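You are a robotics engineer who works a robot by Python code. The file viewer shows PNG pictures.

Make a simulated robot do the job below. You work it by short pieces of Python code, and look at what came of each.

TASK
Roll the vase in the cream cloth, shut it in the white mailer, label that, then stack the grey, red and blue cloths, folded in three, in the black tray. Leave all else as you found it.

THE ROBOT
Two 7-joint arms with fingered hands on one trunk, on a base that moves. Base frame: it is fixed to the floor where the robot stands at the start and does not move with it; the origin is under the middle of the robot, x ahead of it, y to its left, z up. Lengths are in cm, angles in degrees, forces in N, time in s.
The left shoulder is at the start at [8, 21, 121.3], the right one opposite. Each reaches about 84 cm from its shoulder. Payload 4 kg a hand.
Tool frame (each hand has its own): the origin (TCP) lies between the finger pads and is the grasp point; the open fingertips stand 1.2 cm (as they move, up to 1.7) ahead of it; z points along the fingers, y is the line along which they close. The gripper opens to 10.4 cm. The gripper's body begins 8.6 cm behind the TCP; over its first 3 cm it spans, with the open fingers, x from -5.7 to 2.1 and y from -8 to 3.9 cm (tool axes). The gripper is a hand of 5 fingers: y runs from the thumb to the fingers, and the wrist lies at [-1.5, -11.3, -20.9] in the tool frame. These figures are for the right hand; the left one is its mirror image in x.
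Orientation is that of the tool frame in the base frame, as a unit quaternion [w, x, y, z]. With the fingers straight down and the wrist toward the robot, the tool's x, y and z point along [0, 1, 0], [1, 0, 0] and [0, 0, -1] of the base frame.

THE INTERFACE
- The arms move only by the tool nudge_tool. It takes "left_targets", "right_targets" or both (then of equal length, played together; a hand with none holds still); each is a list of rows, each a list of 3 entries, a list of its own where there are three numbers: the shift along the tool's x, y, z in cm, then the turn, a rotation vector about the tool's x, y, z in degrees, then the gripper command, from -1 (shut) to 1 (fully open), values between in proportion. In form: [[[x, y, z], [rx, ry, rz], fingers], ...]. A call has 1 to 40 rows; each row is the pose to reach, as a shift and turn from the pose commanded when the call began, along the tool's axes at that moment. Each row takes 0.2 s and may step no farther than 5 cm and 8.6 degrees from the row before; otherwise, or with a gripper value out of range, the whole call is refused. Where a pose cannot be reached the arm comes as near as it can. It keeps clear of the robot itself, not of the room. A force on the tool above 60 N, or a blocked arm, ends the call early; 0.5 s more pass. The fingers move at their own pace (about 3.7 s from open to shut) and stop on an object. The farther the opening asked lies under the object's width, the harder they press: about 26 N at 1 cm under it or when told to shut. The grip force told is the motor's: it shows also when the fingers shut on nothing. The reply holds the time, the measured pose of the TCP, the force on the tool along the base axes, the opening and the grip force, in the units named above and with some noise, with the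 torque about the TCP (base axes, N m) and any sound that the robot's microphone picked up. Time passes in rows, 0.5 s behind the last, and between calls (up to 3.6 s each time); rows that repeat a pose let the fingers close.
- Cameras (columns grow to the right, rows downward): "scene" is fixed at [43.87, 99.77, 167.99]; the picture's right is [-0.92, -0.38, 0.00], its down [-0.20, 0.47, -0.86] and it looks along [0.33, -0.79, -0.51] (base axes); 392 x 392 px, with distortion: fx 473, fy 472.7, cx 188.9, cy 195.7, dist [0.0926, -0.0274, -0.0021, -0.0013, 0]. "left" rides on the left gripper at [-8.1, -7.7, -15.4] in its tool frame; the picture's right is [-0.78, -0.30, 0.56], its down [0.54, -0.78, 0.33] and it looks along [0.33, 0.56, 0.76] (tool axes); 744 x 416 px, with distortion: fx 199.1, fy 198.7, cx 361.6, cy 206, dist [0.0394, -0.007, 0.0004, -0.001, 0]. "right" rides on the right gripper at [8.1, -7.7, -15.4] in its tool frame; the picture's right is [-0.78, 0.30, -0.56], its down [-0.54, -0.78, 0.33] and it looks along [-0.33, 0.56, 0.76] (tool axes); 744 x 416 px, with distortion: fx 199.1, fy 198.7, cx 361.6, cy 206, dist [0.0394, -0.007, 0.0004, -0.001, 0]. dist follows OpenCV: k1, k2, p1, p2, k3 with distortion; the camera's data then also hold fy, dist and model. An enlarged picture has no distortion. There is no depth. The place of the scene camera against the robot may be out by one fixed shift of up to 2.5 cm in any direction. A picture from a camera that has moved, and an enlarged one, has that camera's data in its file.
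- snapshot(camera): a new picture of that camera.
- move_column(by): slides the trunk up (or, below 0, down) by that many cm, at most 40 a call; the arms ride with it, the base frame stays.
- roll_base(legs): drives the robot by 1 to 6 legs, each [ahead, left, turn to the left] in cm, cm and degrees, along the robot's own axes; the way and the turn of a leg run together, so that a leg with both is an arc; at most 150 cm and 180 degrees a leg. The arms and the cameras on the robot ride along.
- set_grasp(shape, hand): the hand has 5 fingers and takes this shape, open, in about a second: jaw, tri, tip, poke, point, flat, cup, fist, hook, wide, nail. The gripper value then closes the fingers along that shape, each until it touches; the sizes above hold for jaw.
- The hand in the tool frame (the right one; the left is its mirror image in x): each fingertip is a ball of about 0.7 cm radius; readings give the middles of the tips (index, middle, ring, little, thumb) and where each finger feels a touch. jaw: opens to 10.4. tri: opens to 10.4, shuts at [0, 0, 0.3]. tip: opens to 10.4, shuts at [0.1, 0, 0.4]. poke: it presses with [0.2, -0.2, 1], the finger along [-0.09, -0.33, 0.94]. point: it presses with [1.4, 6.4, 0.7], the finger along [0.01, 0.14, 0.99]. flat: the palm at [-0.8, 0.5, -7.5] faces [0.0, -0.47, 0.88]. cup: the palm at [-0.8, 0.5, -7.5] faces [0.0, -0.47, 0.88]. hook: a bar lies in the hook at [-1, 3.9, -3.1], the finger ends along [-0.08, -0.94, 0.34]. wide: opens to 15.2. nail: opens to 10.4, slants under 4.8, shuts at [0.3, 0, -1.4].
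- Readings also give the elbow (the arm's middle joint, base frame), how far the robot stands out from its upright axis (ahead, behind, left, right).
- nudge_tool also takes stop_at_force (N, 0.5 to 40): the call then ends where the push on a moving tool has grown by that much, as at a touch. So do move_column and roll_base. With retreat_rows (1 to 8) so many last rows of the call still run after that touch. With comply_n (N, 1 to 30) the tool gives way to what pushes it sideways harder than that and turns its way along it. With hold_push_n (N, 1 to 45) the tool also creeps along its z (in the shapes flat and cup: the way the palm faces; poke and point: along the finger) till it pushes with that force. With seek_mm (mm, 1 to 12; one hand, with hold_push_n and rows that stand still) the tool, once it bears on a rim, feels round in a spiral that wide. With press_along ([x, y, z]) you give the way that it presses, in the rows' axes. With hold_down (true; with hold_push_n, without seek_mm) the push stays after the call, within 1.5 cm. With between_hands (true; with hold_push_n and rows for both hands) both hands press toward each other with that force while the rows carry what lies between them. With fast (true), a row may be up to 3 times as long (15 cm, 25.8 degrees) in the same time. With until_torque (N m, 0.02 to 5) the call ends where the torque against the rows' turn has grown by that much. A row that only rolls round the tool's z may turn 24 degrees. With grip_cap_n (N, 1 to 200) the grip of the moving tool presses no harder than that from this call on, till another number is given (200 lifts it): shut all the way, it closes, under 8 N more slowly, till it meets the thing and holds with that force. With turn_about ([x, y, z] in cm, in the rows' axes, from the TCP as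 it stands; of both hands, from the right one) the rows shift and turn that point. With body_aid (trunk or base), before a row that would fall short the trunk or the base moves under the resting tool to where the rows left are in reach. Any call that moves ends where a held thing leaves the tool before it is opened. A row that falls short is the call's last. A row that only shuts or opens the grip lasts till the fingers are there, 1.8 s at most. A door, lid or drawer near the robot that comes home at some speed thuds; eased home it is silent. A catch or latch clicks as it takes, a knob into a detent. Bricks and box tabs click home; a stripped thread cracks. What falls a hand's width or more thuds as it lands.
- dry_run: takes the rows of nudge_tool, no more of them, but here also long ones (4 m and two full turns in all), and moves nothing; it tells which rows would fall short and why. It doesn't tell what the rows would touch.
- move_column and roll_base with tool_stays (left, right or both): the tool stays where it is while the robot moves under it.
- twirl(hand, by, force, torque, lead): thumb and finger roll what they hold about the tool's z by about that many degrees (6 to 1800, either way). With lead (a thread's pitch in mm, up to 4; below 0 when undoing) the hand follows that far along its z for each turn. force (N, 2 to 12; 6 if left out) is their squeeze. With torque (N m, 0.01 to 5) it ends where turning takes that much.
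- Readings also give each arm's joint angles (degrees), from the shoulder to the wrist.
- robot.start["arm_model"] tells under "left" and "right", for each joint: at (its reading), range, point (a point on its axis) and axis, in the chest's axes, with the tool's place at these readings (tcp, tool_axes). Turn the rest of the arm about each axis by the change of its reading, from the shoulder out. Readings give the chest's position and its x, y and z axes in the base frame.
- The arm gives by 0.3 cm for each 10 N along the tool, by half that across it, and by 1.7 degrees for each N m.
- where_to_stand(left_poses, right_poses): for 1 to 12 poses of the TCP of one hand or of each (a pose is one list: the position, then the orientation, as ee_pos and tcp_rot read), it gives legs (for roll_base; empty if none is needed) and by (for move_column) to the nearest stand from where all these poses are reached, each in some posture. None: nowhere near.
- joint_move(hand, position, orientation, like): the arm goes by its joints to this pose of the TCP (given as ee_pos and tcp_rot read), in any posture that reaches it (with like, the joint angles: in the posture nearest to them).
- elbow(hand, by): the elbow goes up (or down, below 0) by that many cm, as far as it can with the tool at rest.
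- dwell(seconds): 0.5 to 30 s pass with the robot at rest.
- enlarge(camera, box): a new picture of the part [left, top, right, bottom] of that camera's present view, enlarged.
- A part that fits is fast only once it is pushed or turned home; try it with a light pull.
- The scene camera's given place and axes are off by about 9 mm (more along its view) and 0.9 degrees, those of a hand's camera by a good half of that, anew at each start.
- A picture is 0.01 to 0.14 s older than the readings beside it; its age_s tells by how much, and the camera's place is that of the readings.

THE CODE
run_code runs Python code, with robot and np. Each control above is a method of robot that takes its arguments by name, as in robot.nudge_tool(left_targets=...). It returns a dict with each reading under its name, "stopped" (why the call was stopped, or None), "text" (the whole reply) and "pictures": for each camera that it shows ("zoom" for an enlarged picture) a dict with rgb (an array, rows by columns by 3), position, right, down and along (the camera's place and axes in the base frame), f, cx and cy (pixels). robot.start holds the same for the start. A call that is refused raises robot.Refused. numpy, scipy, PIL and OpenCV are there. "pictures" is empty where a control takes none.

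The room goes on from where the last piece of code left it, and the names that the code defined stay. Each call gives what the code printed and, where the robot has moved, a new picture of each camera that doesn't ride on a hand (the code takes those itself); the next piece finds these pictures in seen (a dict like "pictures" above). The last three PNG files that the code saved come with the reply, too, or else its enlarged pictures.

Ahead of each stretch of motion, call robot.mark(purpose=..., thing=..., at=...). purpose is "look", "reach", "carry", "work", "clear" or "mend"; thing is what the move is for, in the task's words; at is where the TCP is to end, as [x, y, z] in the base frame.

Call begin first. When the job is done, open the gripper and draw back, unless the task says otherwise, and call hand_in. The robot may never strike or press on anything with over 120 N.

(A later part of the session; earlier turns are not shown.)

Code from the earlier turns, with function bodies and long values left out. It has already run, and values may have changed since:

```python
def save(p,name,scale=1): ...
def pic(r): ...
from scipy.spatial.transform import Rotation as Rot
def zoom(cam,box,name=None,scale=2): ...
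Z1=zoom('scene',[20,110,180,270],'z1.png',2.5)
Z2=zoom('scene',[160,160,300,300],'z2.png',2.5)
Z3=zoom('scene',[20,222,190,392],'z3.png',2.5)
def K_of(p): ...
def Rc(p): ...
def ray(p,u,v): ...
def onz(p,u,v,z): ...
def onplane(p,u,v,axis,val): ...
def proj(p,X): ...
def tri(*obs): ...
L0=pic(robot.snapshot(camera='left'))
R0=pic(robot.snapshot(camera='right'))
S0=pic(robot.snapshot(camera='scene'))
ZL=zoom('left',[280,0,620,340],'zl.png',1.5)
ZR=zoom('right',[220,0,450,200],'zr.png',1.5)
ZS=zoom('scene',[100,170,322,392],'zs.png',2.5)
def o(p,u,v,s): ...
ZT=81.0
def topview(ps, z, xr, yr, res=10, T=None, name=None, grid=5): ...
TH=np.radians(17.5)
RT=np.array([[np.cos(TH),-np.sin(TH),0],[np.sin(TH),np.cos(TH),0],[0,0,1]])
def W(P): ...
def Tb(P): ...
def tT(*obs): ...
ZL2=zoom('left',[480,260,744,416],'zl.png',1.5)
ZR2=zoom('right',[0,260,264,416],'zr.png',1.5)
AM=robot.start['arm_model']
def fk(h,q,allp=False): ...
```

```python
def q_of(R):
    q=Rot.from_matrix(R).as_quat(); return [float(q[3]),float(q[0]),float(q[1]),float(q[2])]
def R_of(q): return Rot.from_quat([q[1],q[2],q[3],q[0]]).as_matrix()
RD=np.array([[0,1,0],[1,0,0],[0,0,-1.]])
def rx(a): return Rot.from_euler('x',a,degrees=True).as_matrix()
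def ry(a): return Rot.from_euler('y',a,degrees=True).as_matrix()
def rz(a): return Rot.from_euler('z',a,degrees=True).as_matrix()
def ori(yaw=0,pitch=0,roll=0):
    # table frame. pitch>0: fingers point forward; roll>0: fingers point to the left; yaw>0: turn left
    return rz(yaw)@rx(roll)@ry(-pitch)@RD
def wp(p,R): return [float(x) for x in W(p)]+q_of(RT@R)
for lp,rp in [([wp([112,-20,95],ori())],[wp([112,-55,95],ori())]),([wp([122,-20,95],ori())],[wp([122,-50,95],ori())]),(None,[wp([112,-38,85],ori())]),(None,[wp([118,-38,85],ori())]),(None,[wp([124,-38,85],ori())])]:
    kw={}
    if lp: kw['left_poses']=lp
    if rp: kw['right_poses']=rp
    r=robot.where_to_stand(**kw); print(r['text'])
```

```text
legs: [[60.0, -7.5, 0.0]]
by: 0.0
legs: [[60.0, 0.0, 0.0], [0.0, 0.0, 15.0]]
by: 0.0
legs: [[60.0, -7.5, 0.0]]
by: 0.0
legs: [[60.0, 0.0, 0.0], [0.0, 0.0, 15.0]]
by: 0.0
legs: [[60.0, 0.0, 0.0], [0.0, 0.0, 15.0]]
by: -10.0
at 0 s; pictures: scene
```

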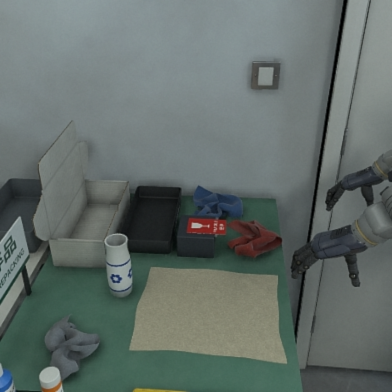

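```python
from scipy.optimize import least_squares
from scipy.spatial.transform import Slerp
ST=dict(robot.start)
def chest_T(base=None,cz=None):
    # chest pose in table frame; base=(u,v,heading in table frame)
    if base is None:
        p=Tb(ST['chest position']); R=RT.T@np.array(ST['chest axes']).T
        if cz is not None: p=np.array([p[0],p[1],cz])
        return p,R
    return np.array([base[0],base[1],cz]),rz(base[2])
def ik(h,p,R,base=None,cz=None,q0=None,wq=0.02):
    cp,cR=chest_T(base,cz); pt=cR.T@(np.array(p,float)-cp); Rt=cR.T@R
    rng=np.array(AM[h]['range'],float); lo=rng[:,0]+3; hi=rng[:,1]-3
    if q0 is None: q0=np.array([0,30,0,100,0,-80,0.])
    q0=np.clip(q0,lo+.1,hi-.1)
    def f(q):
        t,Rr=fk(h,q)
        return np.r_[t-pt,np.degrees(Rot.from_matrix(Rt.T@Rr).as_rotvec())*0.5,(q-q0)*wq*0.1]
    s=least_squares(f,q0,bounds=(lo,hi)); e=f(s.x)
    t,Rr,P,A=fk(h,s.x,True)
    return dict(q=s.x.round(0),ep=round(float(np.linalg.norm(e[:3])),2),er=round(float(np.linalg.norm(e[3:6])*2),1),elbow=(cR@P[3]+cp).round(1),wrist=(cR@P[5]+cp).round(1))
def show(tag,*a,**k):
    r=ik(*a,**k); print(tag,r['q'],'err',r['ep'],r['er'],'elb',r['elbow'],'wr',r['wrist'])
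    return r
for b,cz in [((22,-7,0),121),((26,-7,0),121),((26,-7,0),128)]:
    print(b,cz)
    show('edge R','right',[59,-18.5,82],ori(),b,cz)
    show('edge L','left',[59,4.5,82],ori(),b,cz)
    show('vase lay','right',[72,-7,84.2],ori(),b,cz)
    for yaw in(0,20,37):
        show('vase grasp %d'%yaw,'right',[98.4,-12,89.5],rz(yaw)@ry(-90)@rz(-90)@RD if False else rz(yaw)@np.array([[0,0,1],[0,-1,0],[1,0,0.]]),b,cz,q0=np.array([0,40,0,70,60,-20,30.]))
```

```text
(22, -7, 0) 121
edge R [ -9. -13. -12. 120. -16. -72.  21.] err 0.0 0.0 elb [ 21.3 -29.8  92.2] wr [ 47.7 -20.  102.9]
edge L [ -9. -13. -13. 120. -16. -72.  21.] err 0.0 0.0 elb [21.4 15.9 92.2] wr [ 47.7   6.  102.9]
vase lay [-23.  22. -12.  89. -16. -80.  34.] err 0.0 0.0 elb [ 38.7 -24.7  92.5] wr [ 60.7  -8.5 105.1]
vase grasp 0 [-30.  57.  10.   5.  69.  65.  30.] err 2.86 4.1 elb [ 50.5 -15.8 103. ] wr [74.7 -3.1 90.5]
vase grasp 20 [-24.  50.   2.  12.  60.  47.  39.] err 0.0 0.0 elb [ 49.6 -19.2 100.2] wr [74.9 -8.5 88. ]
vase grasp 37 [-12.  41. -12.  28.  50.  28.  52.] err 0.0 0.0 elb [ 47.7 -24.6  97.2] wr [ 74.9 -15.5  88. ]
(26, -7, 0) 121
edge R [-10. -22. -15. 125. -20. -69.  23.] err 0.0 0.0 elb [ 21.  -30.6  93.9] wr [ 47.7 -20.  102.9]
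edge L [-10. -22. -15. 125. -20. -69.  23.] err 0.0 0.0 elb [21.1 16.8 93.9] wr [ 47.7   6.  102.9]
vase lay [-24.  16. -15.  97. -18. -83.  36.] err 0.0 0.0 elb [ 40.  -25.8  91.7] wr [ 60.7  -8.5 105.1]
vase grasp 0 [-32.  55.  10.   5.  69.  70.  32.] err 0.93 1.4 elb [ 53.4 -15.1 102.2] wr [76.6 -1.5 88.9]
vase grasp 20 [-28.  37.   7.  34.  65.  44.  28.] err 0.0 0.0 elb [ 48.3 -20.   95.9] wr [74.9 -8.5 88. ]
vase grasp 37 [-14.  31.  -7.  44.  55.  24.  42.] err 0.0 0.0 elb [ 47.  -25.   94.2] wr [ 74.9 -15.5  88. ]
(26, -7, 0) 128
edge R [ -6. -25. -15. 113. -21. -54.  25.] err 0.0 0.0 elb [ 19.4 -30.1 101.7] wr [ 47.7 -20.  102.9]
edge L [ -7. -25. -15. 113. -21. -54.  25.] err 0.0 0.0 elb [ 19.4  16.2 101.7] wr [ 47.7   6.  102.9]
vase lay [-23.  12. -16.  88. -20. -70.  41.] err 0.0 0.0 elb [ 37.8 -26.9  98.3] wr [ 60.7  -8.5 105.1]
vase grasp 0 [-32.  50.   9.   5.  69.  67.  36.] err 3.51 5.2 elb [ 52.1 -16.3 107.2] wr [74.3 -3.5 91.6]
vase grasp 20 [-25.  46.  -2.   5.  57.  54.  50.] err 0.58 0.8 elb [ 52.2 -19.4 105.9] wr [74.4 -8.8 88.7]
vase grasp 37 [-13.  39. -17.  17.  45.  39.  64.] err 0.0 0.0 elb [ 50.7 -24.5 103.4] wr [ 74.9 -15.5  88. ]
at 0 s; pictures: none, as the robot has not moved
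```

```python
CMD={'left':None,'right':None}; GR={'left':1.0,'right':1.0}
def meas(h):
    return Tb(ST[h+'_ee_pos']), RT.T@R_of(ST[h+'_tcp_rot'])
def upd(r,quiet=False):
    for k,v in r.items():
        if k not in('pictures',): ST[k]=v
    if not quiet: status(r)
    return r
def eul(R):
    M=R@RD.T; a=Rot.from_matrix(M).as_euler('ZXY',degrees=True); return np.array([a[0],-a[2],a[1]]).round(1) # yaw,pitch,roll
def status(r=None):
    if r is not None and r.get('stopped'): print('STOPPED:',r['stopped'])
    if r is not None:
        for ln in r['text'].split('\n'):
            k=ln.split(':')[0]
            if not(k.startswith('left_') or k.startswith('right_') or k in('time_s','trunk travel left (down, up)','robot x, y, heading','stands out','chest position','chest axes')): print('  >',ln)
            elif 'touch' in k: print('  >',ln)
    for h in('left','right'):
        p,R=meas(h)
        print(h[0].upper(),p,'ypr',eul(R),'F',Tb(ST[h+'_force']).round(1),'gap',ST[h+'_finger_gap'],'gf',ST[h+'_finger_force'],'q',np.round(ST[h+'_joint angles']).astype(int),'elb',Tb(ST[h+'_elbow']).round(0))
    b=ST['robot x, y, heading']; print('t',ST['time_s'],'base',Tb([b[0],b[1],0])[:2],round(b[2]-17.5,1),'cz',ST['chest position'][2])
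def cur(h):
    p,R=meas(h); c=CMD[h]
    if c is not None and np.linalg.norm(c[0]-p)<0.9 and np.degrees(Rot.from_matrix(c[1].T@R).magnitude())<2.5: return c[0].copy(),c[1].copy()
    return p,R
def mark(purpose,thing,at): robot.mark(purpose=purpose,thing=thing,at=[round(float(x),1) for x in W(at)])
def drive(u,v,hd=0,**kw):
    b=ST['robot x, y, heading']; p=Tb([b[0],b[1],0]); h0=b[2]-17.5; th=np.radians(hd-h0)
    d=rz(-h0)@np.array([u-p[0],v-p[1],0])
    if abs(th)>1e-3:
        d=rz(-np.degrees(th)/2)@d*(th/2)/np.sin(th/2)
    r=robot.roll_base(legs=[[float(d[0]),float(d[1]),float(np.degrees(th))]],**kw)
    CMD['left']=CMD['right']=None
    return upd(r)
mark('reach','vase',[70.6,10.8,101.6])
r=drive(24,-7,0); print(r['text'])
L1=pic(robot.snapshot(camera='left')); R1=pic(robot.snapshot(camera='right')); save(L1,'l.png',1.5); save(R1,'r.png',1.5)
```

```text
L [ 70.59  10.69 101.56] ypr [-0.1  0.   0.2] F [0.5 0.5 1.1] gap 10.36 gf 0.1 q [-55  59  65 118 -42 -98 -40] elb [ 45.  -8. 105.]
R [ 69.14 -29.21  94.56] ypr [-0.3 -0.2  0. ] F [ 0.6 -0.6 -0.8] gap 10.36 gf 0.1 q [   3   18    3  120    3 -100   -5] elb [ 39. -28.  92.]
t 2.6 base [23.85 -6.6 ] -0.2 cz 121.31
time_s: 2.6
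left_ee_pos: [64.11, 31.42, 101.56]
left_tcp_rot: [-0.001, 0.592, 0.806, 0.001]
left_force: [0.3, 0.6, 1.1]
left_moment: [-0.3, 0.22, -0.27]
left_finger_gap: 10.36
left_finger_force: 0.1
left_shape: jaw
left_fingertips: [[-0.59, 5.83, 0.38], [1.01, 5.92, 0.37], [2.81, 5.98, -0.03], [4.31, 5.72, -1.96], [0.03, -5.88, 0.16]]
left_joint angles: [-54.6, 58.8, 64.9, 118.3, -42.1, -97.5, -39.8]
left_elbow: [45.0, 6.1, 105.1]
right_ee_pos: [74.72, -7.07, 94.56]
right_tcp_rot: [-0.001, 0.593, 0.805, -0.001]
right_force: [0.8, -0.4, -0.8]
right_moment: [0.07, -0.02, -0.02]
right_finger_gap: 10.36
right_finger_force: 0.1
right_shape: jaw
right_fingertips: [[0.59, 5.72, 0.34], [-1.04, 5.91, 0.4], [-2.82, 5.91, -0.05], [-4.33, 5.74, -1.94], [0.02, -5.83, 0.2]]
right_joint angles: [2.7, 17.9, 3.2, 119.6, 2.7, -100.5, -4.7]
right_elbow: [45.6, -15.3, 92.2]
trunk travel left (down, up): [-58.8, 25.2]
robot x, y, heading: [24.73, 0.88, 17.3]
stands out: [54.0, 27.0, 30.0, 28.0]
chest position: [24.94, 0.49, 121.31]
chest axes: [[0.9549, 0.2968, -0.0022], [-0.2968, 0.9549, 0.0005], [0.0023, 0.0002, 1.0]]
at 3 s; pictures: scene, l.png, r.png
```

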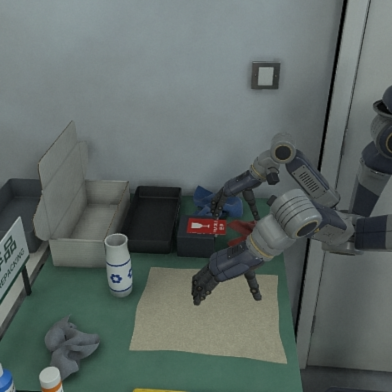

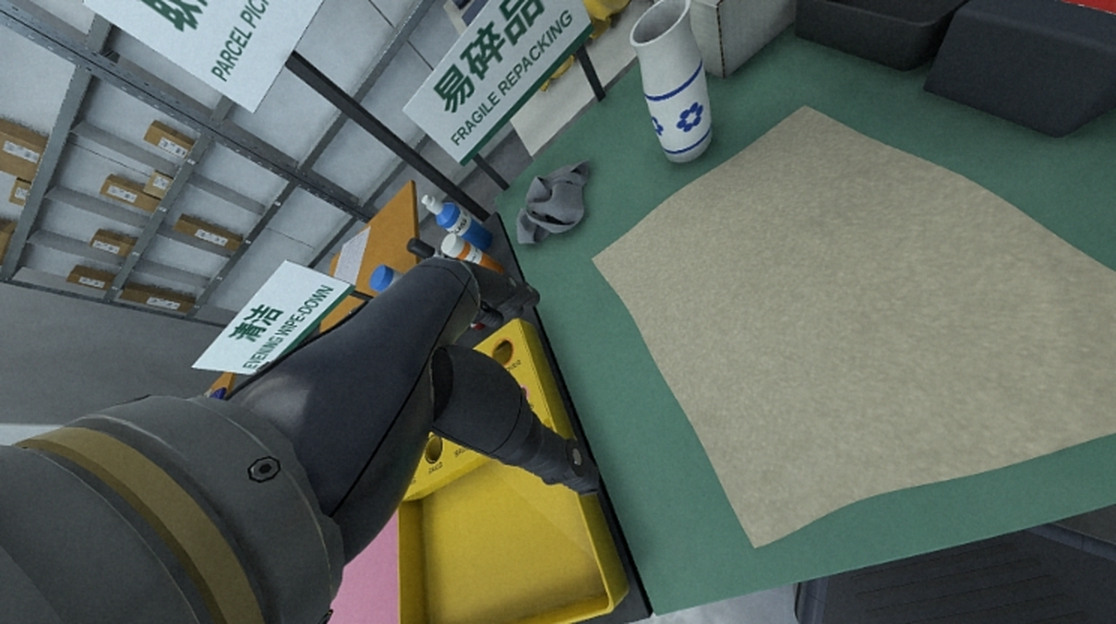

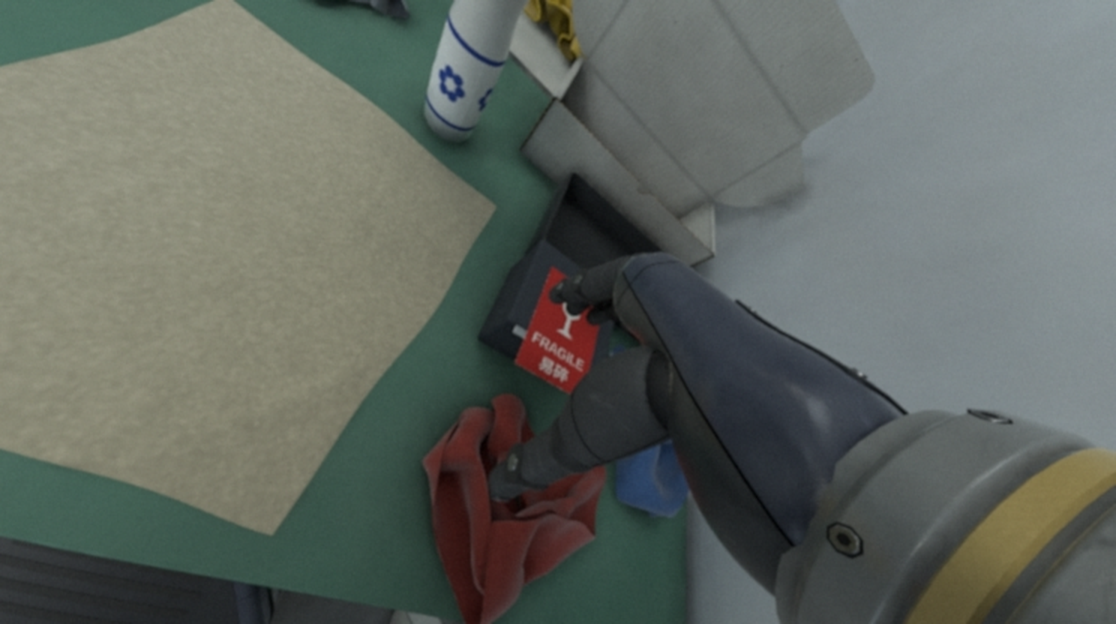

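```python
OBS=[] # (name, camtype, pic, u, v, weight)
def add(name,*items):
    for cam,p,u,v,s in items:
        _,uu,vv=o(p,u,v,s); OBS.append((name,cam,p,uu,vv))
add('A',('left',ZL,668,258,1.5),('right',ZR,280,379,1.5),('scene',ZS,787,468,2.5),('right',R1,272,535,1.5))
add('B',('left',ZL,447,167,1.5),('right',ZR,431,21,1.5),('scene',ZS,225,433,2.5),('left',L1,805,105,1.5),('right',R1,496,207,1.5))
add('C',('left',ZL,454,483,1.5),('scene',ZS,825,853,2.5),('left',L1,755,548,1.5))
add('D',('scene',ZS,131,795,2.5),('left',L1,592,260,1.5))
add('lnl',('left',ZL,585,98,1.5),('right',ZR,534,167,1.5),('scene',ZS,557,289,2.5),('right',R1,515,362,1.5))
add('lnr',('left',ZL,638,31,1.5),('right',ZR,646,242,1.5),('scene',ZS,558,223,2.5))
add('lfl',('left',ZL,507,86,1.5),('right',ZR,555,60,1.5),('scene',ZS,384,280,2.5),('right',R1,551,267,1.5))
add('lfr',('left',ZL,549,31,1.5),('right',ZR,655,137,1.5),('scene',ZS,393,217,2.5))
add('m_nlb',('left',ZL,398,156,1.5),('left',L1,723,78,1.5),('right',R1,520,151,1.5))
add('m_nlt',('right',R1,555,98,1.5),('scene',Z1,508,800,2.5),('left',ZL,366,107,1.5))
add('m_nrt',('right',ZR,833,110,1.5),('right',R1,715,255,1.5),('scene',Z1,660,434,2.5))
add('m_frt',('scene',Z1,392,425,2.5),('right',R1,713,202,1.5),('right',ZR,821,28,1.5))
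add('m_flt',('scene',Z1,178,791,2.5),('right',R1,582,58,1.5))
add('lid_r',('scene',Z1,354,193,2.5),('right',R1,803,137,1.5))
CAL={c:np.zeros(6) for c in('scene','left','right')}
def corr(p,cam,c=None):
    c=CAL[cam] if c is None else c
    q=dict(p); R=Rc(p); 
    q['position']=np.array(p['position'])+R@c[:3]; R2=R@Rot.from_rotvec(np.radians(c[3:])).as_matrix()
    q['right'],q['down'],q['along']=R2.T; return q
KNOWN={}; ONTABLE=['A','B','C','D','m_nlb']; ZPRI=[81,3]
def BA():
    names=sorted(set(x[0] for x in OBS)); X0=[]
    for n in names:
        X0.append(KNOWN[n] if n in KNOWN else tri(*[(x[2],x[3],x[4]) for x in OBS if x[0]==n])[0])
    cams=['scene','left','right']; sig={'scene':[1.5,1.5,1.5,.6,.6,.6],'left':[.35]*3+[.35]*3,'right':[.35]*3+[.35]*3}
    def f(x,det=False):
        C=dict(zip(cams,x[:18].reshape(3,6))); zt=x[18]; X=dict(zip(names,x[19:].reshape(-1,3))); res=[];D=[]
        for n,cam,p,u,v in OBS:
            q=corr(p,cam,C[cam]); oo,w=ray(q,u,v); d=X[n]-oo; e=np.cross(d/np.linalg.norm(d),w)
            s=0.0012 if cam=='scene' else 0.003
            res+=list(e/s); D.append((n,cam,round(float(np.linalg.norm(np.cross(d,w))),2)))
        for c in cams: res+=list(C[c]/np.array(sig[c]))
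        for n in ONTABLE: res.append((X[n][2]-zt-(0.15 if len(n)==1 else 0))/0.1)
        for n in KNOWN: res+=list((X[n]-KNOWN[n])/0.15)
        res.append((zt-ZPRI[0])/ZPRI[1])
        return D if det else np.array(res)
    s=least_squares(f,np.r_[np.zeros(18),81,np.ravel(X0)],loss='soft_l1')
    for c,v in zip(cams,s.x[:18].reshape(3,6)): CAL[c]=v; print(c,v)
    print('table z',s.x[18]); PT={n:Tb(x) for n,x in zip(names,s.x[19:].reshape(-1,3))}
    for n in PT: print(n,PT[n],[(d[1][0],d[2]) for d in f(s.x,True) if d[0]==n])
    return PT
PT=BA()
ZH=zoom('scene',[180,200,300,320],'z1.png',2.5)
ZH2=zoom('scene',[190,150,290,250],'z2.png',2.5)
print(ST['left_fingertips'])
```

```text
scene [ 0.78  1.09 -0.63  0.13 -0.36  0.29]
left [-0.12 -0.21 -0.19  0.2   0.27  0.22]
right [-0.18 -0.16  0.3  -0.38 -0.07  0.14]
table z 80.18745098702341
A [ 56.28 -21.78  80.34] [('l', 0.02), ('r', 0.05), ('s', 0.07), ('r', 0.02)]
B [ 92.37 -22.42  80.34] [('l', 0.1), ('r', 0.07), ('s', 0.03), ('l', 0.15), ('r', 0.04)]
C [56.4   8.23 80.32] [('l', 0.07), ('s', 0.03), ('l', 0.06)]
D [92.44  7.66 80.34] [('s', 0.05), ('l', 0.05)]
lfl [ 82.57 -29.87  87.74] [('l', 0.03), ('r', 0.05), ('s', 0.04), ('r', 0.03)]
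lfr [ 82.77 -37.44  87.78] [('l', 0.14), ('r', 0.12), ('s', 0.07)]
lid_r [120.02 -54.18 104.46] [('s', 0.07), ('r', 0.07)]
lnl [ 71.33 -29.96  87.64] [('l', 0.16), ('r', 0.05), ('s', 0.07), ('r', 0.04)]
lnr [ 71.39 -37.42  87.77] [('l', 0.09), ('r', 0.02), ('s', 0.08)]
m_flt [120.35 -21.14  89.52] [('s', 0.06), ('r', 0.07)]
m_frt [120.15 -55.68  89.82] [('s', 0.07), ('r', 0.07), ('r', 0.15)]
m_nlb [105.51 -21.1   80.19] [('l', 0.12), ('l', 0.03), ('r', 0.07)]
m_nlt [104.86 -21.16  89.81] [('r', 0.16), ('s', 0.06), ('l', 0.31)]
m_nrt [104.99 -55.77  89.87] [('r', 0.06), ('r', 0.08), ('s', 0.09)]
[[-0.59, 5.83, 0.38], [1.01, 5.92, 0.37], [2.81, 5.98, -0.03], [4.31, 5.72, -1.96], [0.03, -5.88, 0.16]]
at 3 s; pictures: z1.png, z2.png
```

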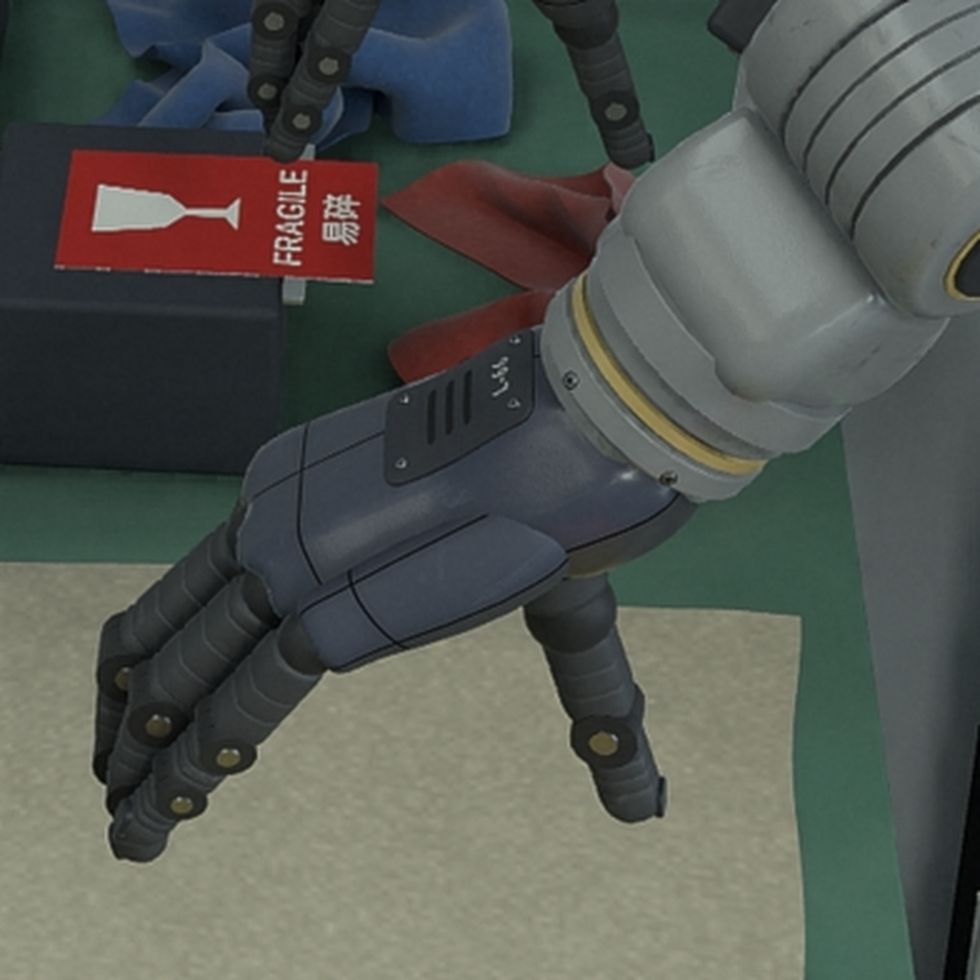

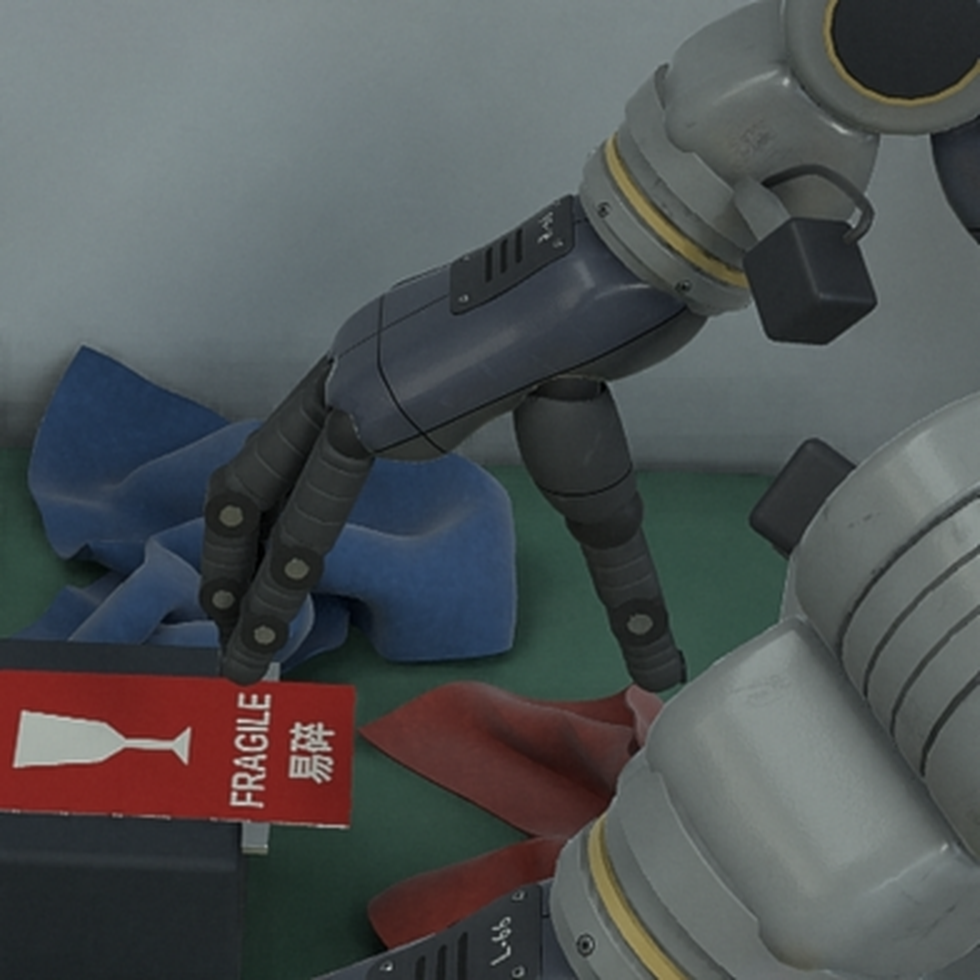

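```python
def tips(h):
    p,R=meas(h); return np.array(ST[h+'_fingertips'])@R.T+p
def pj(p,cam,X,s=1): return (proj(corr(p,cam),W(np.atleast_2d(X)))+.5)*s-.5
print(pj(ZH,'scene',tips('left'),2.5)); print(pj(ZH2,'scene',tips('right'),2.5))
KNOWN['lth']=W(tips('left')[4]); add('lth',('scene',ZH,632,795,2.5))
KNOWN['lli']=W(tips('left')[3]); add('lli',('scene',ZH,138,836,2.5))
KNOWN['rth']=W(tips('right')[4]); add('rth',('scene',ZH2,657,665,2.5))
KNOWN['rin']=W(tips('right')[0]); add('rin',('scene',ZH2,243,660,2.5))
PT=BA()
def P3(cam,p,u,v,z,s=1):
    return Tb(onz(*o(corr(p,cam),u,v,s),z))
def T3(*items):
    X,e=tri(*[o(corr(p,cam),u,v,s) for cam,p,u,v,s in items]); return Tb(X),e
print('vase top',T3(('scene',Z3,549,105,2.5),('left',ZL,311,127,1.5),('left',L1,660,20,1.5)))
print('flower',T3(('left',ZL,364,187,1.5),('left',L1,690,117,1.5),('right',R1,451,83,1.5)))
ZV=zoom('scene',[85,228,160,303],'z1.png',2.5)
```

```text
[[144.51 757.25]
 [135.79 801.06]
 [127.37 839.95]
 [133.2  823.83]
 [619.32 795.72]]
[[232.73 661.59]
 [229.05 632.35]
 [232.47 586.59]
 [241.95 505.07]
 [637.67 664.45]]
scene [ 0.82  0.89 -0.55  0.05 -0.52  0.27]
left [-0.13 -0.42 -0.07  0.14  0.2   0.12]
right [-0.04 -0.33  0.51 -0.29 -0.12  0.05]
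table z 80.1495077709059
A [ 56.57 -21.88  80.3 ] [('l', 0.01), ('r', 0.06), ('s', 0.08), ('r', 0.01)]
B [ 92.7  -22.43  80.3 ] [('l', 0.1), ('r', 0.07), ('s', 0.02), ('l', 0.14), ('r', 0.05)]
C [56.63  8.15 80.28] [('l', 0.08), ('s', 0.03), ('l', 0.05)]
D [92.7   7.66 80.31] [('s', 0.08), ('l', 0.07)]
lfl [ 82.92 -29.92  87.69] [('l', 0.04), ('r', 0.06), ('s', 0.05), ('r', 0.04)]
lfr [ 83.15 -37.51  87.73] [('l', 0.12), ('r', 0.12), ('s', 0.08)]
lid_r [120.42 -54.14 104.43] [('s', 0.06), ('r', 0.07)]
lli [ 76.37  15.08 103.44] [('s', 0.08)]
lnl [ 71.66 -30.04  87.58] [('l', 0.15), ('r', 0.05), ('s', 0.06), ('r', 0.04)]
lnr [ 71.75 -37.52  87.7 ] [('l', 0.08), ('r', 0.02), ('s', 0.06)]
lth [ 64.66  10.69 101.45] [('s', 0.05)]
m_flt [120.68 -21.1   89.5 ] [('s', 0.05), ('r', 0.06)]
m_frt [120.58 -55.66  89.77] [('s', 0.09), ('r', 0.07), ('r', 0.17)]
m_nlb [105.84 -21.08  80.15] [('l', 0.13), ('l', 0.03), ('r', 0.07)]
m_nlt [105.19 -21.15  89.79] [('r', 0.17), ('s', 0.06), ('l', 0.32)]
m_nrt [105.41 -55.79  89.82] [('r', 0.07), ('r', 0.09), ('s', 0.12)]
rin [ 74.87 -28.66  94.23] [('s', 0.04)]
rth [ 63.21 -29.16  94.38] [('s', 0.11)]
vase top (array([ 99.08, -12.13,  96.91]), [0.08, 0.12, 0.08])
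flower (array([ 96.09, -11.6 ,  87.2 ]), [0.09, 0.09, 0.03])
at 3 s; pictures: z1.png
```

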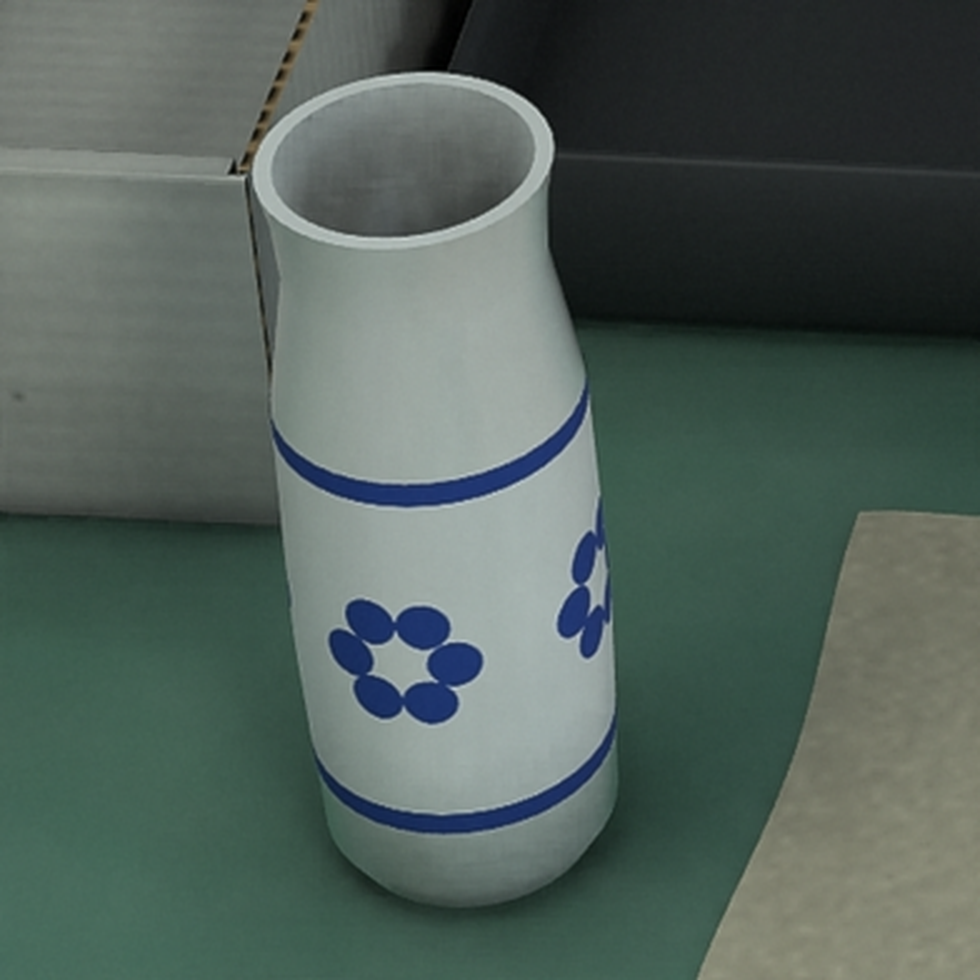

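```python
ZT=80.15
def G(gap): return float(np.clip(gap/5.2-1,-1,1))
def _quat(R): return Rot.from_matrix(R).as_quat()
def traj(paths,v=3.5,w=7.5,blend=2.0,start=None):
    # paths: {hand:[(p,R,g),...]} equal lengths; v may be list per segment (cm per row)
    hs=list(paths); n=len(paths[hs[0]]); vs=v if hasattr(v,'__len__') else [v]*n
    ws=w if hasattr(w,'__len__') else [w]*n
    keys={}
    for h in hs:
        p,R=cur(h) if start is None else start[h]; k=[(p,R,GR[h])]
        for it in paths[h]:
            pp,RR,g=it
            k.append((k[-1][0] if pp is None else np.array(pp,float),k[-1][1] if RR is None else RR,k[-1][2] if g is None else g))
        keys[h]=k
    cost=[]
    for i in range(n):
        c=0.05
        for h in hs:
            a,b=keys[h][i],keys[h][i+1]
            c=max(c,np.linalg.norm(b[0]-a[0])/vs[i],np.degrees(Rot.from_matrix(a[1].T@b[1]).magnitude())/ws[i])
        cost.append(c)
    T=np.r_[0,np.cumsum(cost)]; N=max(1,int(np.ceil(T[-1]+blend-1e-6))); T=T*(N-blend)/T[-1] if N>blend else T*0+np.linspace(0,1e-3,n+1)
    out={}
    for h in hs:
        k=keys[h]; P=np.array([x[0] for x in k]); sl=Slerp(T,Rot.from_matrix([x[1] for x in k])); gs=np.array([x[2] for x in k]); rows=[]
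        for j in range(1,N+1):
            tt=np.clip(np.linspace(j-blend,j,15),0,T[-1])
            p=np.array([np.interp(tt,T,P[:,a]).mean() for a in range(3)]); R=sl(tt).mean().as_matrix()
            rows.append((p,R,float(np.interp(min(j,T[-1]),T,gs))))
        rows[-1]=(k[-1][0],k[-1][1],k[-1][2]); out[h]=rows
    return out
def torows(h,poses):
    p0,R0=cur(h)
    return [[[float(x) for x in R0.T@(p-p0)],[float(x) for x in np.degrees(Rot.from_matrix(R0.T@R).as_rotvec())],float(g)] for p,R,g in poses]
def play(tr,quiet=False,**kw):
    N=len(next(iter(tr.values()))); i=0; r=None
    nch=int(np.ceil(N/40)); ch=int(np.ceil(N/nch))
    while i<N:
        part={h:tr[h][i:i+ch] for h in tr}; i+=ch
        r=robot.nudge_tool(**{h+'_targets':torows(h,part[h]) for h in part},**kw)
        loose=bool(r.get('stopped')) or any(k in kw for k in('hold_push_n','comply_n','body_aid'))
        for h in part:
            CMD[h]=None if loose else (part[h][-1][0].copy(),part[h][-1][1].copy()); GR[h]=part[h][-1][2]
        upd(r,quiet=True)
        if r.get('stopped'): break
    if not quiet or r.get('stopped'): status(r)
    return r
def dry(tr):
    N=len(next(iter(tr.values()))); idx=np.unique(np.linspace(0,N-1,min(N,40)).round().astype(int))
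    r=robot.dry_run(**{h+'_targets':torows(h,[tr[h][i] for i in idx]) for h in tr}); print(N,'rows:',r['text']); return r
def go(left=None,right=None,v=3.5,w=7.5,blend=2.0,quiet=False,test=False,**kw):
    paths={}
    if left is not None: paths['left']=left
    if right is not None: paths['right']=right
    tr=traj(paths,v,w,blend)
    if test: return dry(tr)
    return play(tr,quiet,**kw)
def hold(n,left=None,right=None,quiet=False,**kw):
    # n still rows with gripper value(s); value may be a list per row
    tr={}
    for h,g in(('left',left),('right',right)):
        if g is None: continue
        p,R=cur(h); gs=g if hasattr(g,'__len__') else [g]*n
        tr[h]=[(p,R,float(x)) for x in gs]
    return play(tr,quiet,**kw)
def snap(cam,name=None,s=1.5):
    p=pic(robot.snapshot(camera=cam)); 
    if name: save(p,name,s)
    return p
VASE=np.array([99.08,-12.13,ZT])
RSL=np.array([[0,0,1],[0,1,0],[-1,0,0.]])  # left hand, index up, fingers along +u
for yaw in(-30,-45,-55):
    Rg=rz(yaw)@ry(10)@RSL
    show('g%d'%yaw,'left',VASE+[0,0,8.6]+Rg[:,2]*.6,Rg,q0=np.array([0,40,0,70,60,-20,30.]))
Rg=rz(-45)@ry(10)@RSL; Pg=VASE+[0,0,8.7]+Rg[:,2]*.6
Ppre=Pg-Rg[:,2]*9
go(left=[(Ppre+[-3,3,2],Rg,1),(Ppre,Rg,1)],test=True)
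```

```text
g-30 [-31.  55.   6.   9.  64.  40.  26.] err 0.0 0.0 elb [ 51.7   1.9 102.4] wr [ 75.8 -11.8  90.8]
g-45 [-23.  46.  -2.  24.  58.  20.  32.] err 0.0 0.0 elb [50.4  6.1 99.1] wr [76.7 -5.8 90.8]
g-55 [-12.  47. -27.  24.  48.  14.  58.] err 0.0 0.0 elb [52.2 10.4 99.6] wr [78.1 -2.  90.8]
16 rows: every row is in reach
left fingertips at the last pose, as now bent (base frame): [[93.7, 27.0, 90.9], [93.6, 27.2, 89.2], [93.0, 27.6, 87.6], [91.0, 28.3, 86.4], [88.2, 16.8, 90.3]]
at 3 s; pictures: scene
```

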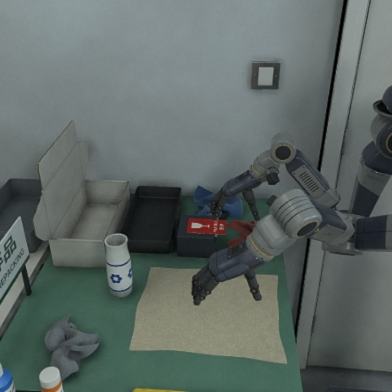

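```python
mark('reach','vase',Pg)
go(left=[(Ppre+[-3,3,2],Rg,1),(Ppre,Rg,1)])
L2=snap('left','l.png')
```

```text
> left joints allow a turn about the tool's z of: [80.0, -170.0]
L [93.13 -6.17 90.38] ypr [ 45.1   0.  -80.1] F [4.3 0.3 2.1] gap 10.36 gf 0.1 q [-57  52  97  61  66 -24 -45] elb [ 43.  -7. 103.]
R [ 69.13 -29.24  94.54] ypr [-0.3 -0.1  0.1] F [ 1.  -0.3 -0.9] gap 10.36 gf 0.0 q [   3   18    3  120    3 -101   -5] elb [ 39. -28.  92.]
t 6.9 base [23.85 -6.61] -0.2 cz 121.25
at 7 s; pictures: scene, l.png
```

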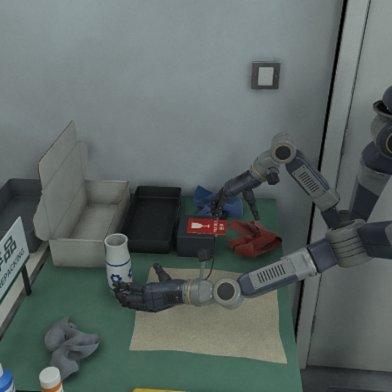

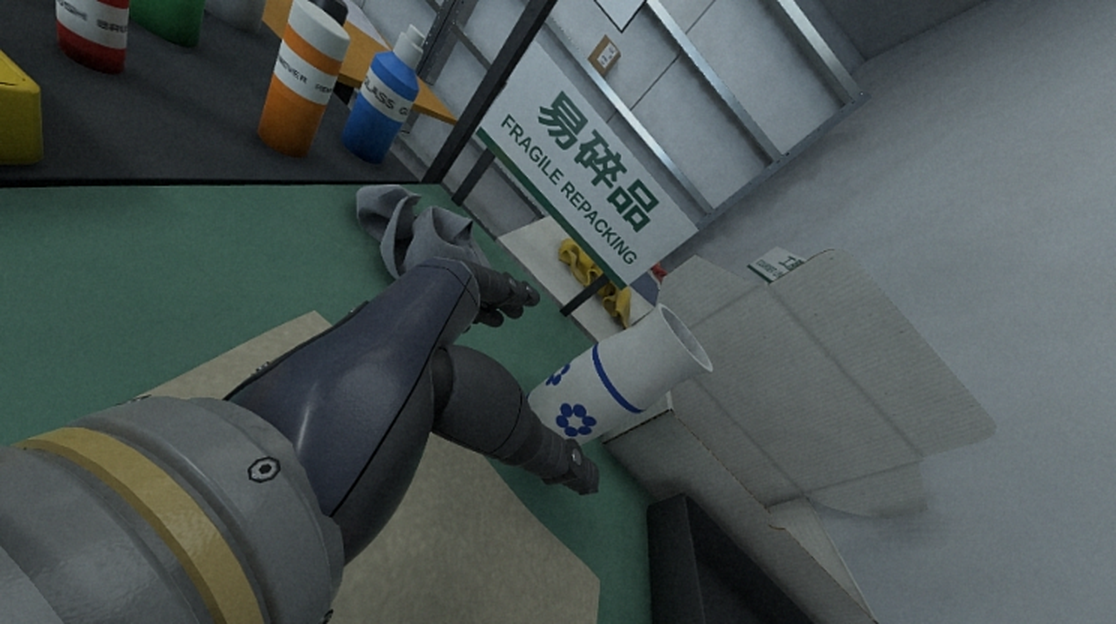

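```python
print(pj(L2,'left',[[99.08,-12.13,96.91],[96.09,-11.6,87.2]],1.5))
ZM=zoom('left',[400,150,744,416],'z1.png',1.5)
```

```text
[[683.23 339.25]
 [574.15 419.94]]
at 7 s; pictures: z1.png
```

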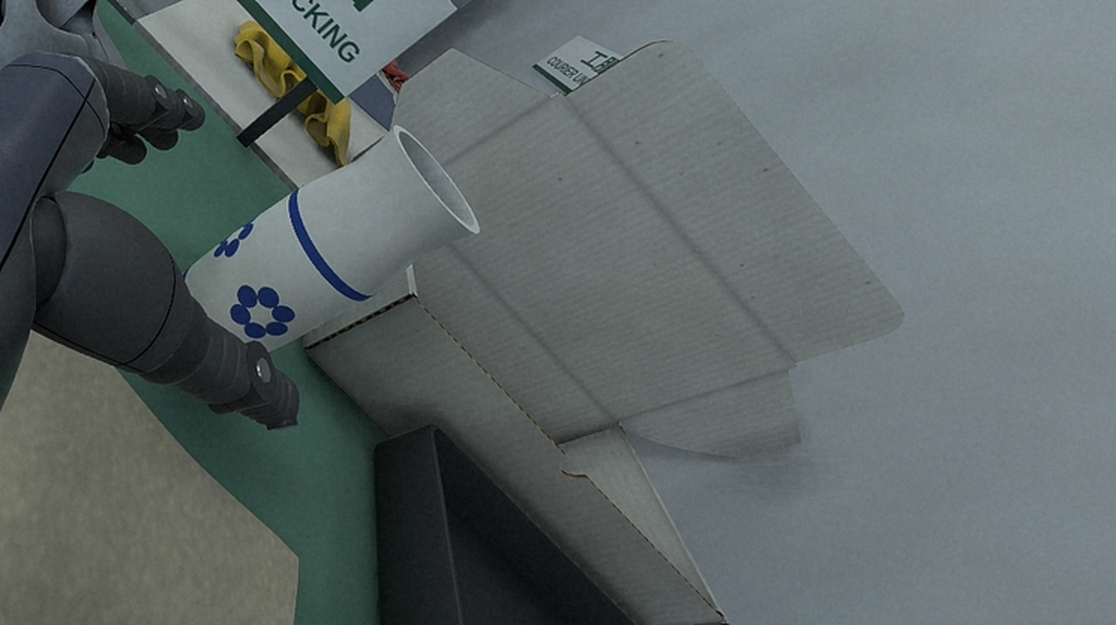

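```python
go(left=[(Pg,Rg,G(8.8))],v=2.5,quiet=True)
r=hold(3,left=[G(6.5),G(4),-1],grip_cap_n=14)
print(ST['left_fingertips'])
L3=snap('left','l.png')
```

```text
> left_touch: [[-0.59, 3.13, 0.2], [1.12, 3.2, 0.35], [2.65, 3.27, 0.17], -, [-0.08, -2.95, 0.01]]
  > left joints allow a turn about the tool's z of: [20.0, -10.0]
L [ 99.45 -12.51  88.81] ypr [ 44.7   0.2 -80. ] F [0.9 2.4 1.5] gap 5.49 gf 13.4 q [-39  60 103  27  94 -24 -96] elb [ 51.  -4. 107.]
R [ 69.13 -29.26  94.54] ypr [-0.3 -0.1  0.1] F [ 1.  -0.3 -1. ] gap 10.36 gf 0.1 q [   3   18    3  120    3 -101   -5] elb [ 39. -28.  92.]
t 10.7 base [23.85 -6.61] -0.2 cz 121.25
[[-0.52, 3.67, 0.37], [1.12, 3.65, 0.43], [2.78, 3.75, 0.03], [4.2, 3.41, -1.26], [-0.1, -3.32, 0.26]]
at 11 s; pictures: scene, l.png
```

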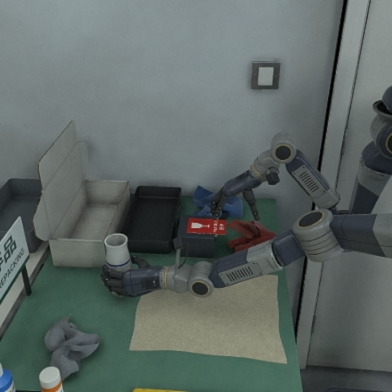

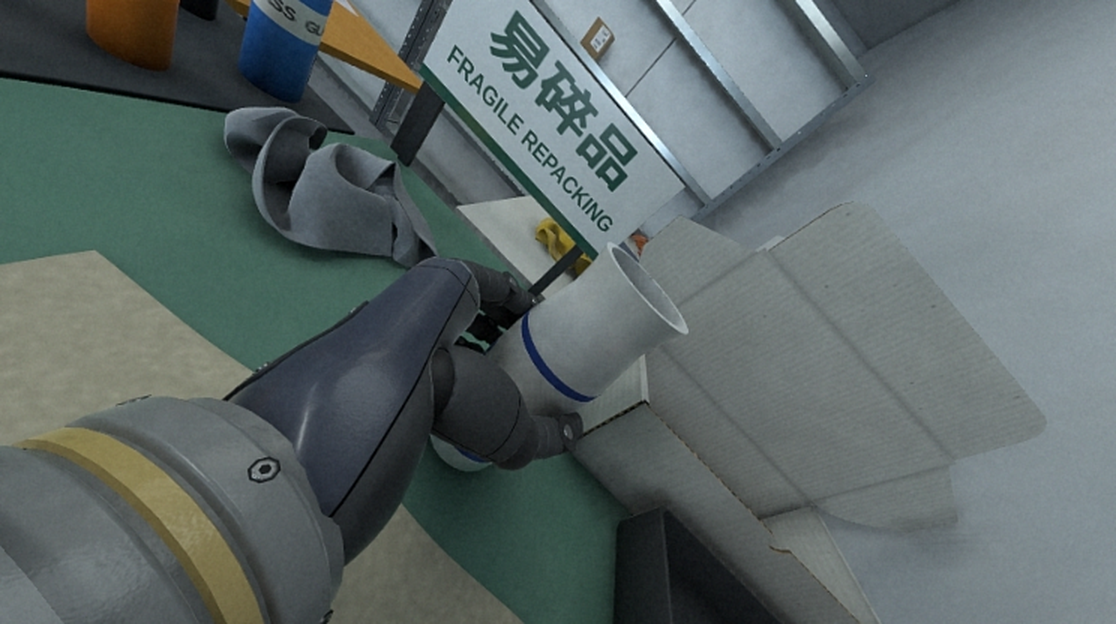

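```python
mark('carry','vase',[72.5,-7.1,83])
r=upd(robot.elbow(hand='left',by=-9))
p,R=meas('left'); VC=VASE+[0,0,8.4]
M=rx(90)@rz(-45); Rlay=M@R; Play=np.array([72.3,-7.1,ZT+0.2+3.07])+M@(p-VC); print(Play,eul(Rlay))
def slerp(Ra,Rb,t): return Slerp([0,1],Rot.from_matrix([Ra,Rb]))(t).as_matrix()
pathv=[(p+[-2.5,1,4],R,None),([84,-8,93],slerp(R,Rlay,.45),None),(Play+[0,0,5],Rlay,None),(Play+[0,0,1.0],Rlay,None)]
go(left=pathv,v=[2,3,3,1.5],w=6.5,test=True)
```

```text
> left_touch: [[-0.57, 3.12, 0.27], [1.07, 3.22, 0.28], [2.71, 3.15, 0.16], -, [-0.16, -2.84, 0.26]]
  > left hand out of reach, approached as far as the arm can: row 1
L [ 99.44 -12.53  88.84] ypr [ 44.2   0.6 -79.9] F [1.5 0.4 1.6] gap 5.43 gf 13.8 q [ -37   50   57   27  155  -15 -114] elb [ 49.  -1. 101.]
R [ 69.11 -29.25  94.54] ypr [-0.3 -0.1  0.1] F [ 0.9 -0.3 -0.7] gap 10.36 gf 0.1 q [   3   18    3  120    3 -101   -5] elb [ 39. -28.  92.]
t 12.3 base [23.85 -6.61] -0.2 cz 121.25
[72.27 -7.39 82.88] [-0.1 -0.2 10.1]
23 rows: every row is in reach
left fingertips at the last pose, as now bent (base frame): [[74.5, 15.3, 83.4], [74.2, 16.9, 83.7], [73.8, 18.4, 84.4], [73.0, 19.4, 85.8], [67.8, 13.6, 83.6]]
at 12 s; pictures: scene
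```

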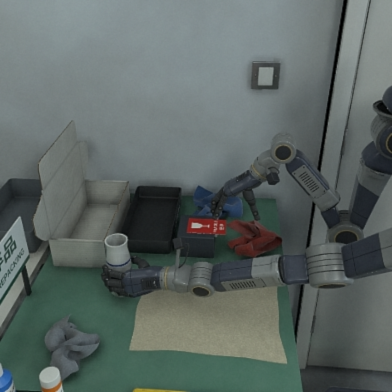

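```python
go(left=pathv,v=[2,3,3,1.5],w=6.5)
L4=snap('left','l.png'); R4=snap('right','r.png')
```

```text
> left_touch: [[-0.58, 3.16, 0.29], [1.09, 3.13, 0.29], [2.67, 3.27, 0.09], -, [-0.09, -2.87, 0.18]]
  > left joints allow a turn about the tool's z of: [0.0, 0.0]
L [72.2  -7.34 83.99] ypr [-0.3 -0.2 10.1] F [ 2.4 -3.  -2.9] gap 5.38 gf 13.4 q [-83  77 111  88 -83 -31  -9] elb [ 33. -15. 115.]
R [ 69.14 -29.27  94.53] ypr [-0.3 -0.1  0.1] F [ 0.6 -0.3 -0.9] gap 10.36 gf 0.0 q [   3   18    3  120    3 -101   -5] elb [ 39. -28.  92.]
t 18.6 base [23.85 -6.61] -0.2 cz 121.19
at 19 s; pictures: scene, l.png, r.png
```

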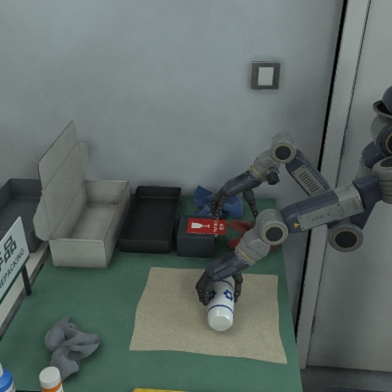

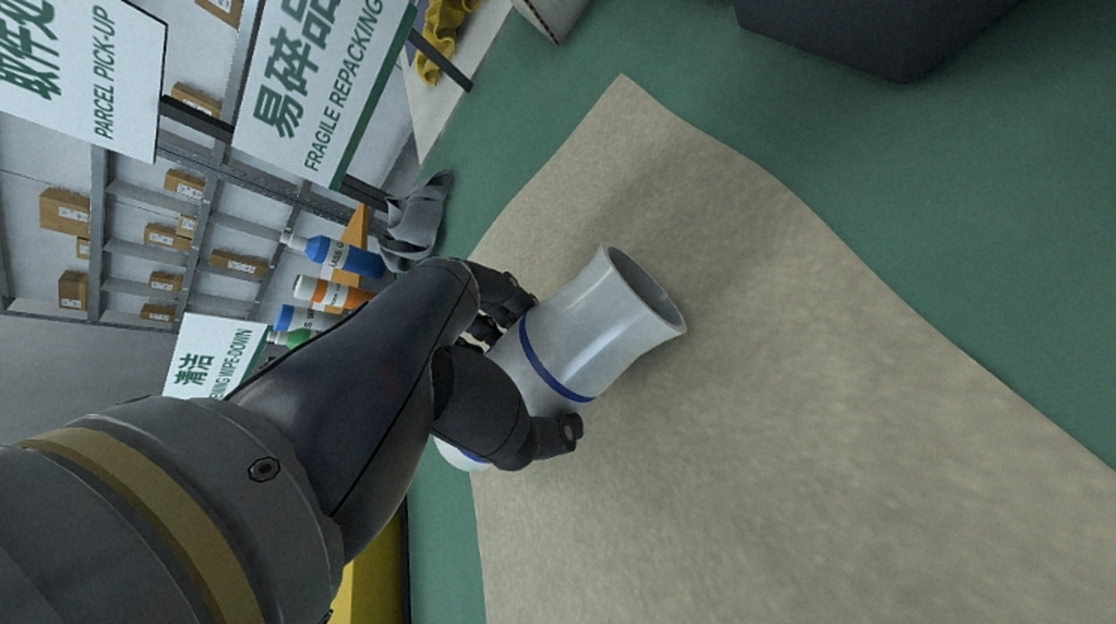

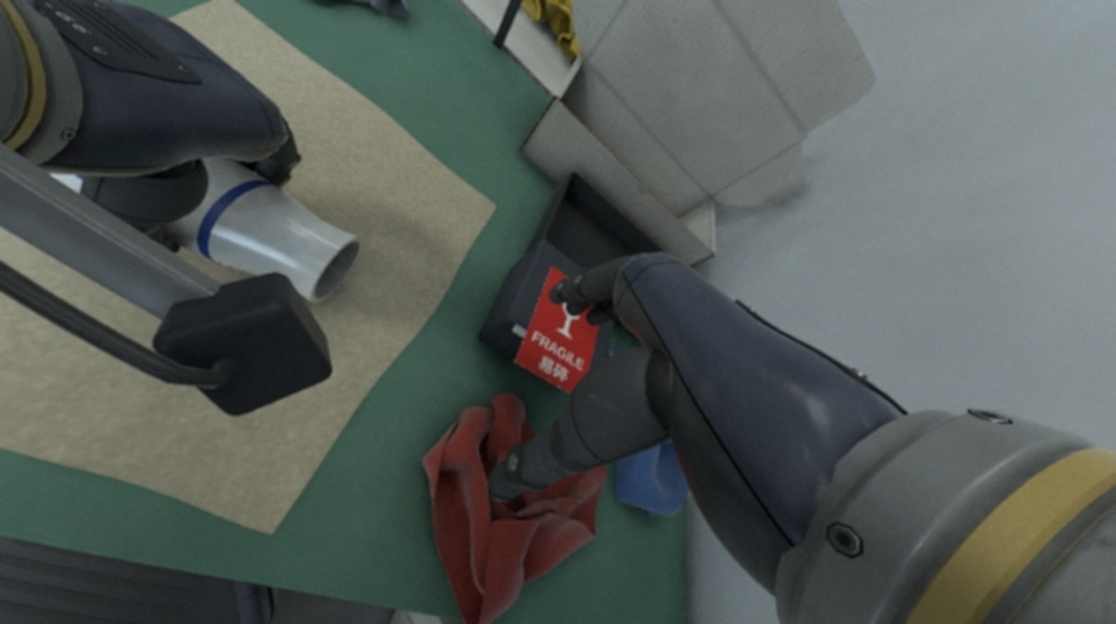

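```python
r=upd(robot.elbow(hand='left',by=-24))
```

```text
> left_touch: [[-0.57, 3.06, 0.32], [1.12, 3.2, 0.26], [2.83, 3.19, 0.14], -, [0.01, -2.99, -0.05]]
  > left hand out of reach, approached as far as the arm can: row 1
L [72.14 -7.3  83.97] ypr [-0.1 -0.4 10. ] F [ 0.3  0.1 -1.5] gap 5.4 gf 13.9 q [-64  26  34  88 -39 -79  22] elb [36.  3. 94.]
R [ 69.14 -29.23  94.55] ypr [-0.3 -0.1  0.1] F [ 1.  -0.3 -0.5] gap 10.36 gf 0.1 q [   3   18    3  120    3 -100   -5] elb [ 39. -28.  92.]
t 21.0 base [23.85 -6.61] -0.2 cz 121.34
at 21 s; pictures: scene
```

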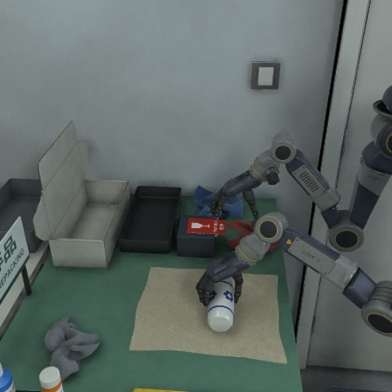

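```python
go(left=[(Play+[0,0,-0.35],Rlay,None)],v=0.3,blend=1,stop_at_force=5)
```

```text
STOPPED: stopped in row 6 (left hand): the force on the tool changed by as much as was asked; the commanded pose now lies on the row's line, as far along as the tool got
  > left_touch: [[-0.61, 3.02, 0.33], [1.12, 3.23, 0.31], [2.83, 3.17, 0.12], -, [0.0, -3.02, 0.01]]
  > left joints allow a turn about the tool's z of: [170.0, -110.0]
  > stopped in row 6 (left hand): the force on the tool changed by as much as was asked; the commanded pose now lies on the row's line, as far along as the tool got
L [72.12 -7.37 82.82] ypr [-0.3 -0.2 10. ] F [0.9 0.  2.3] gap 5.4 gf 14.1 q [-64  25  34  86 -39 -77  24] elb [35.  3. 93.]
R [ 69.14 -29.24  94.52] ypr [-0.3 -0.1  0.1] F [ 1.  -0.3 -0.5] gap 10.36 gf 0.3 q [   3   18    3  120    3 -100   -5] elb [ 39. -28.  92.]
t 23.0 base [23.85 -6.61] -0.2 cz 121.34
at 23 s; pictures: scene
```

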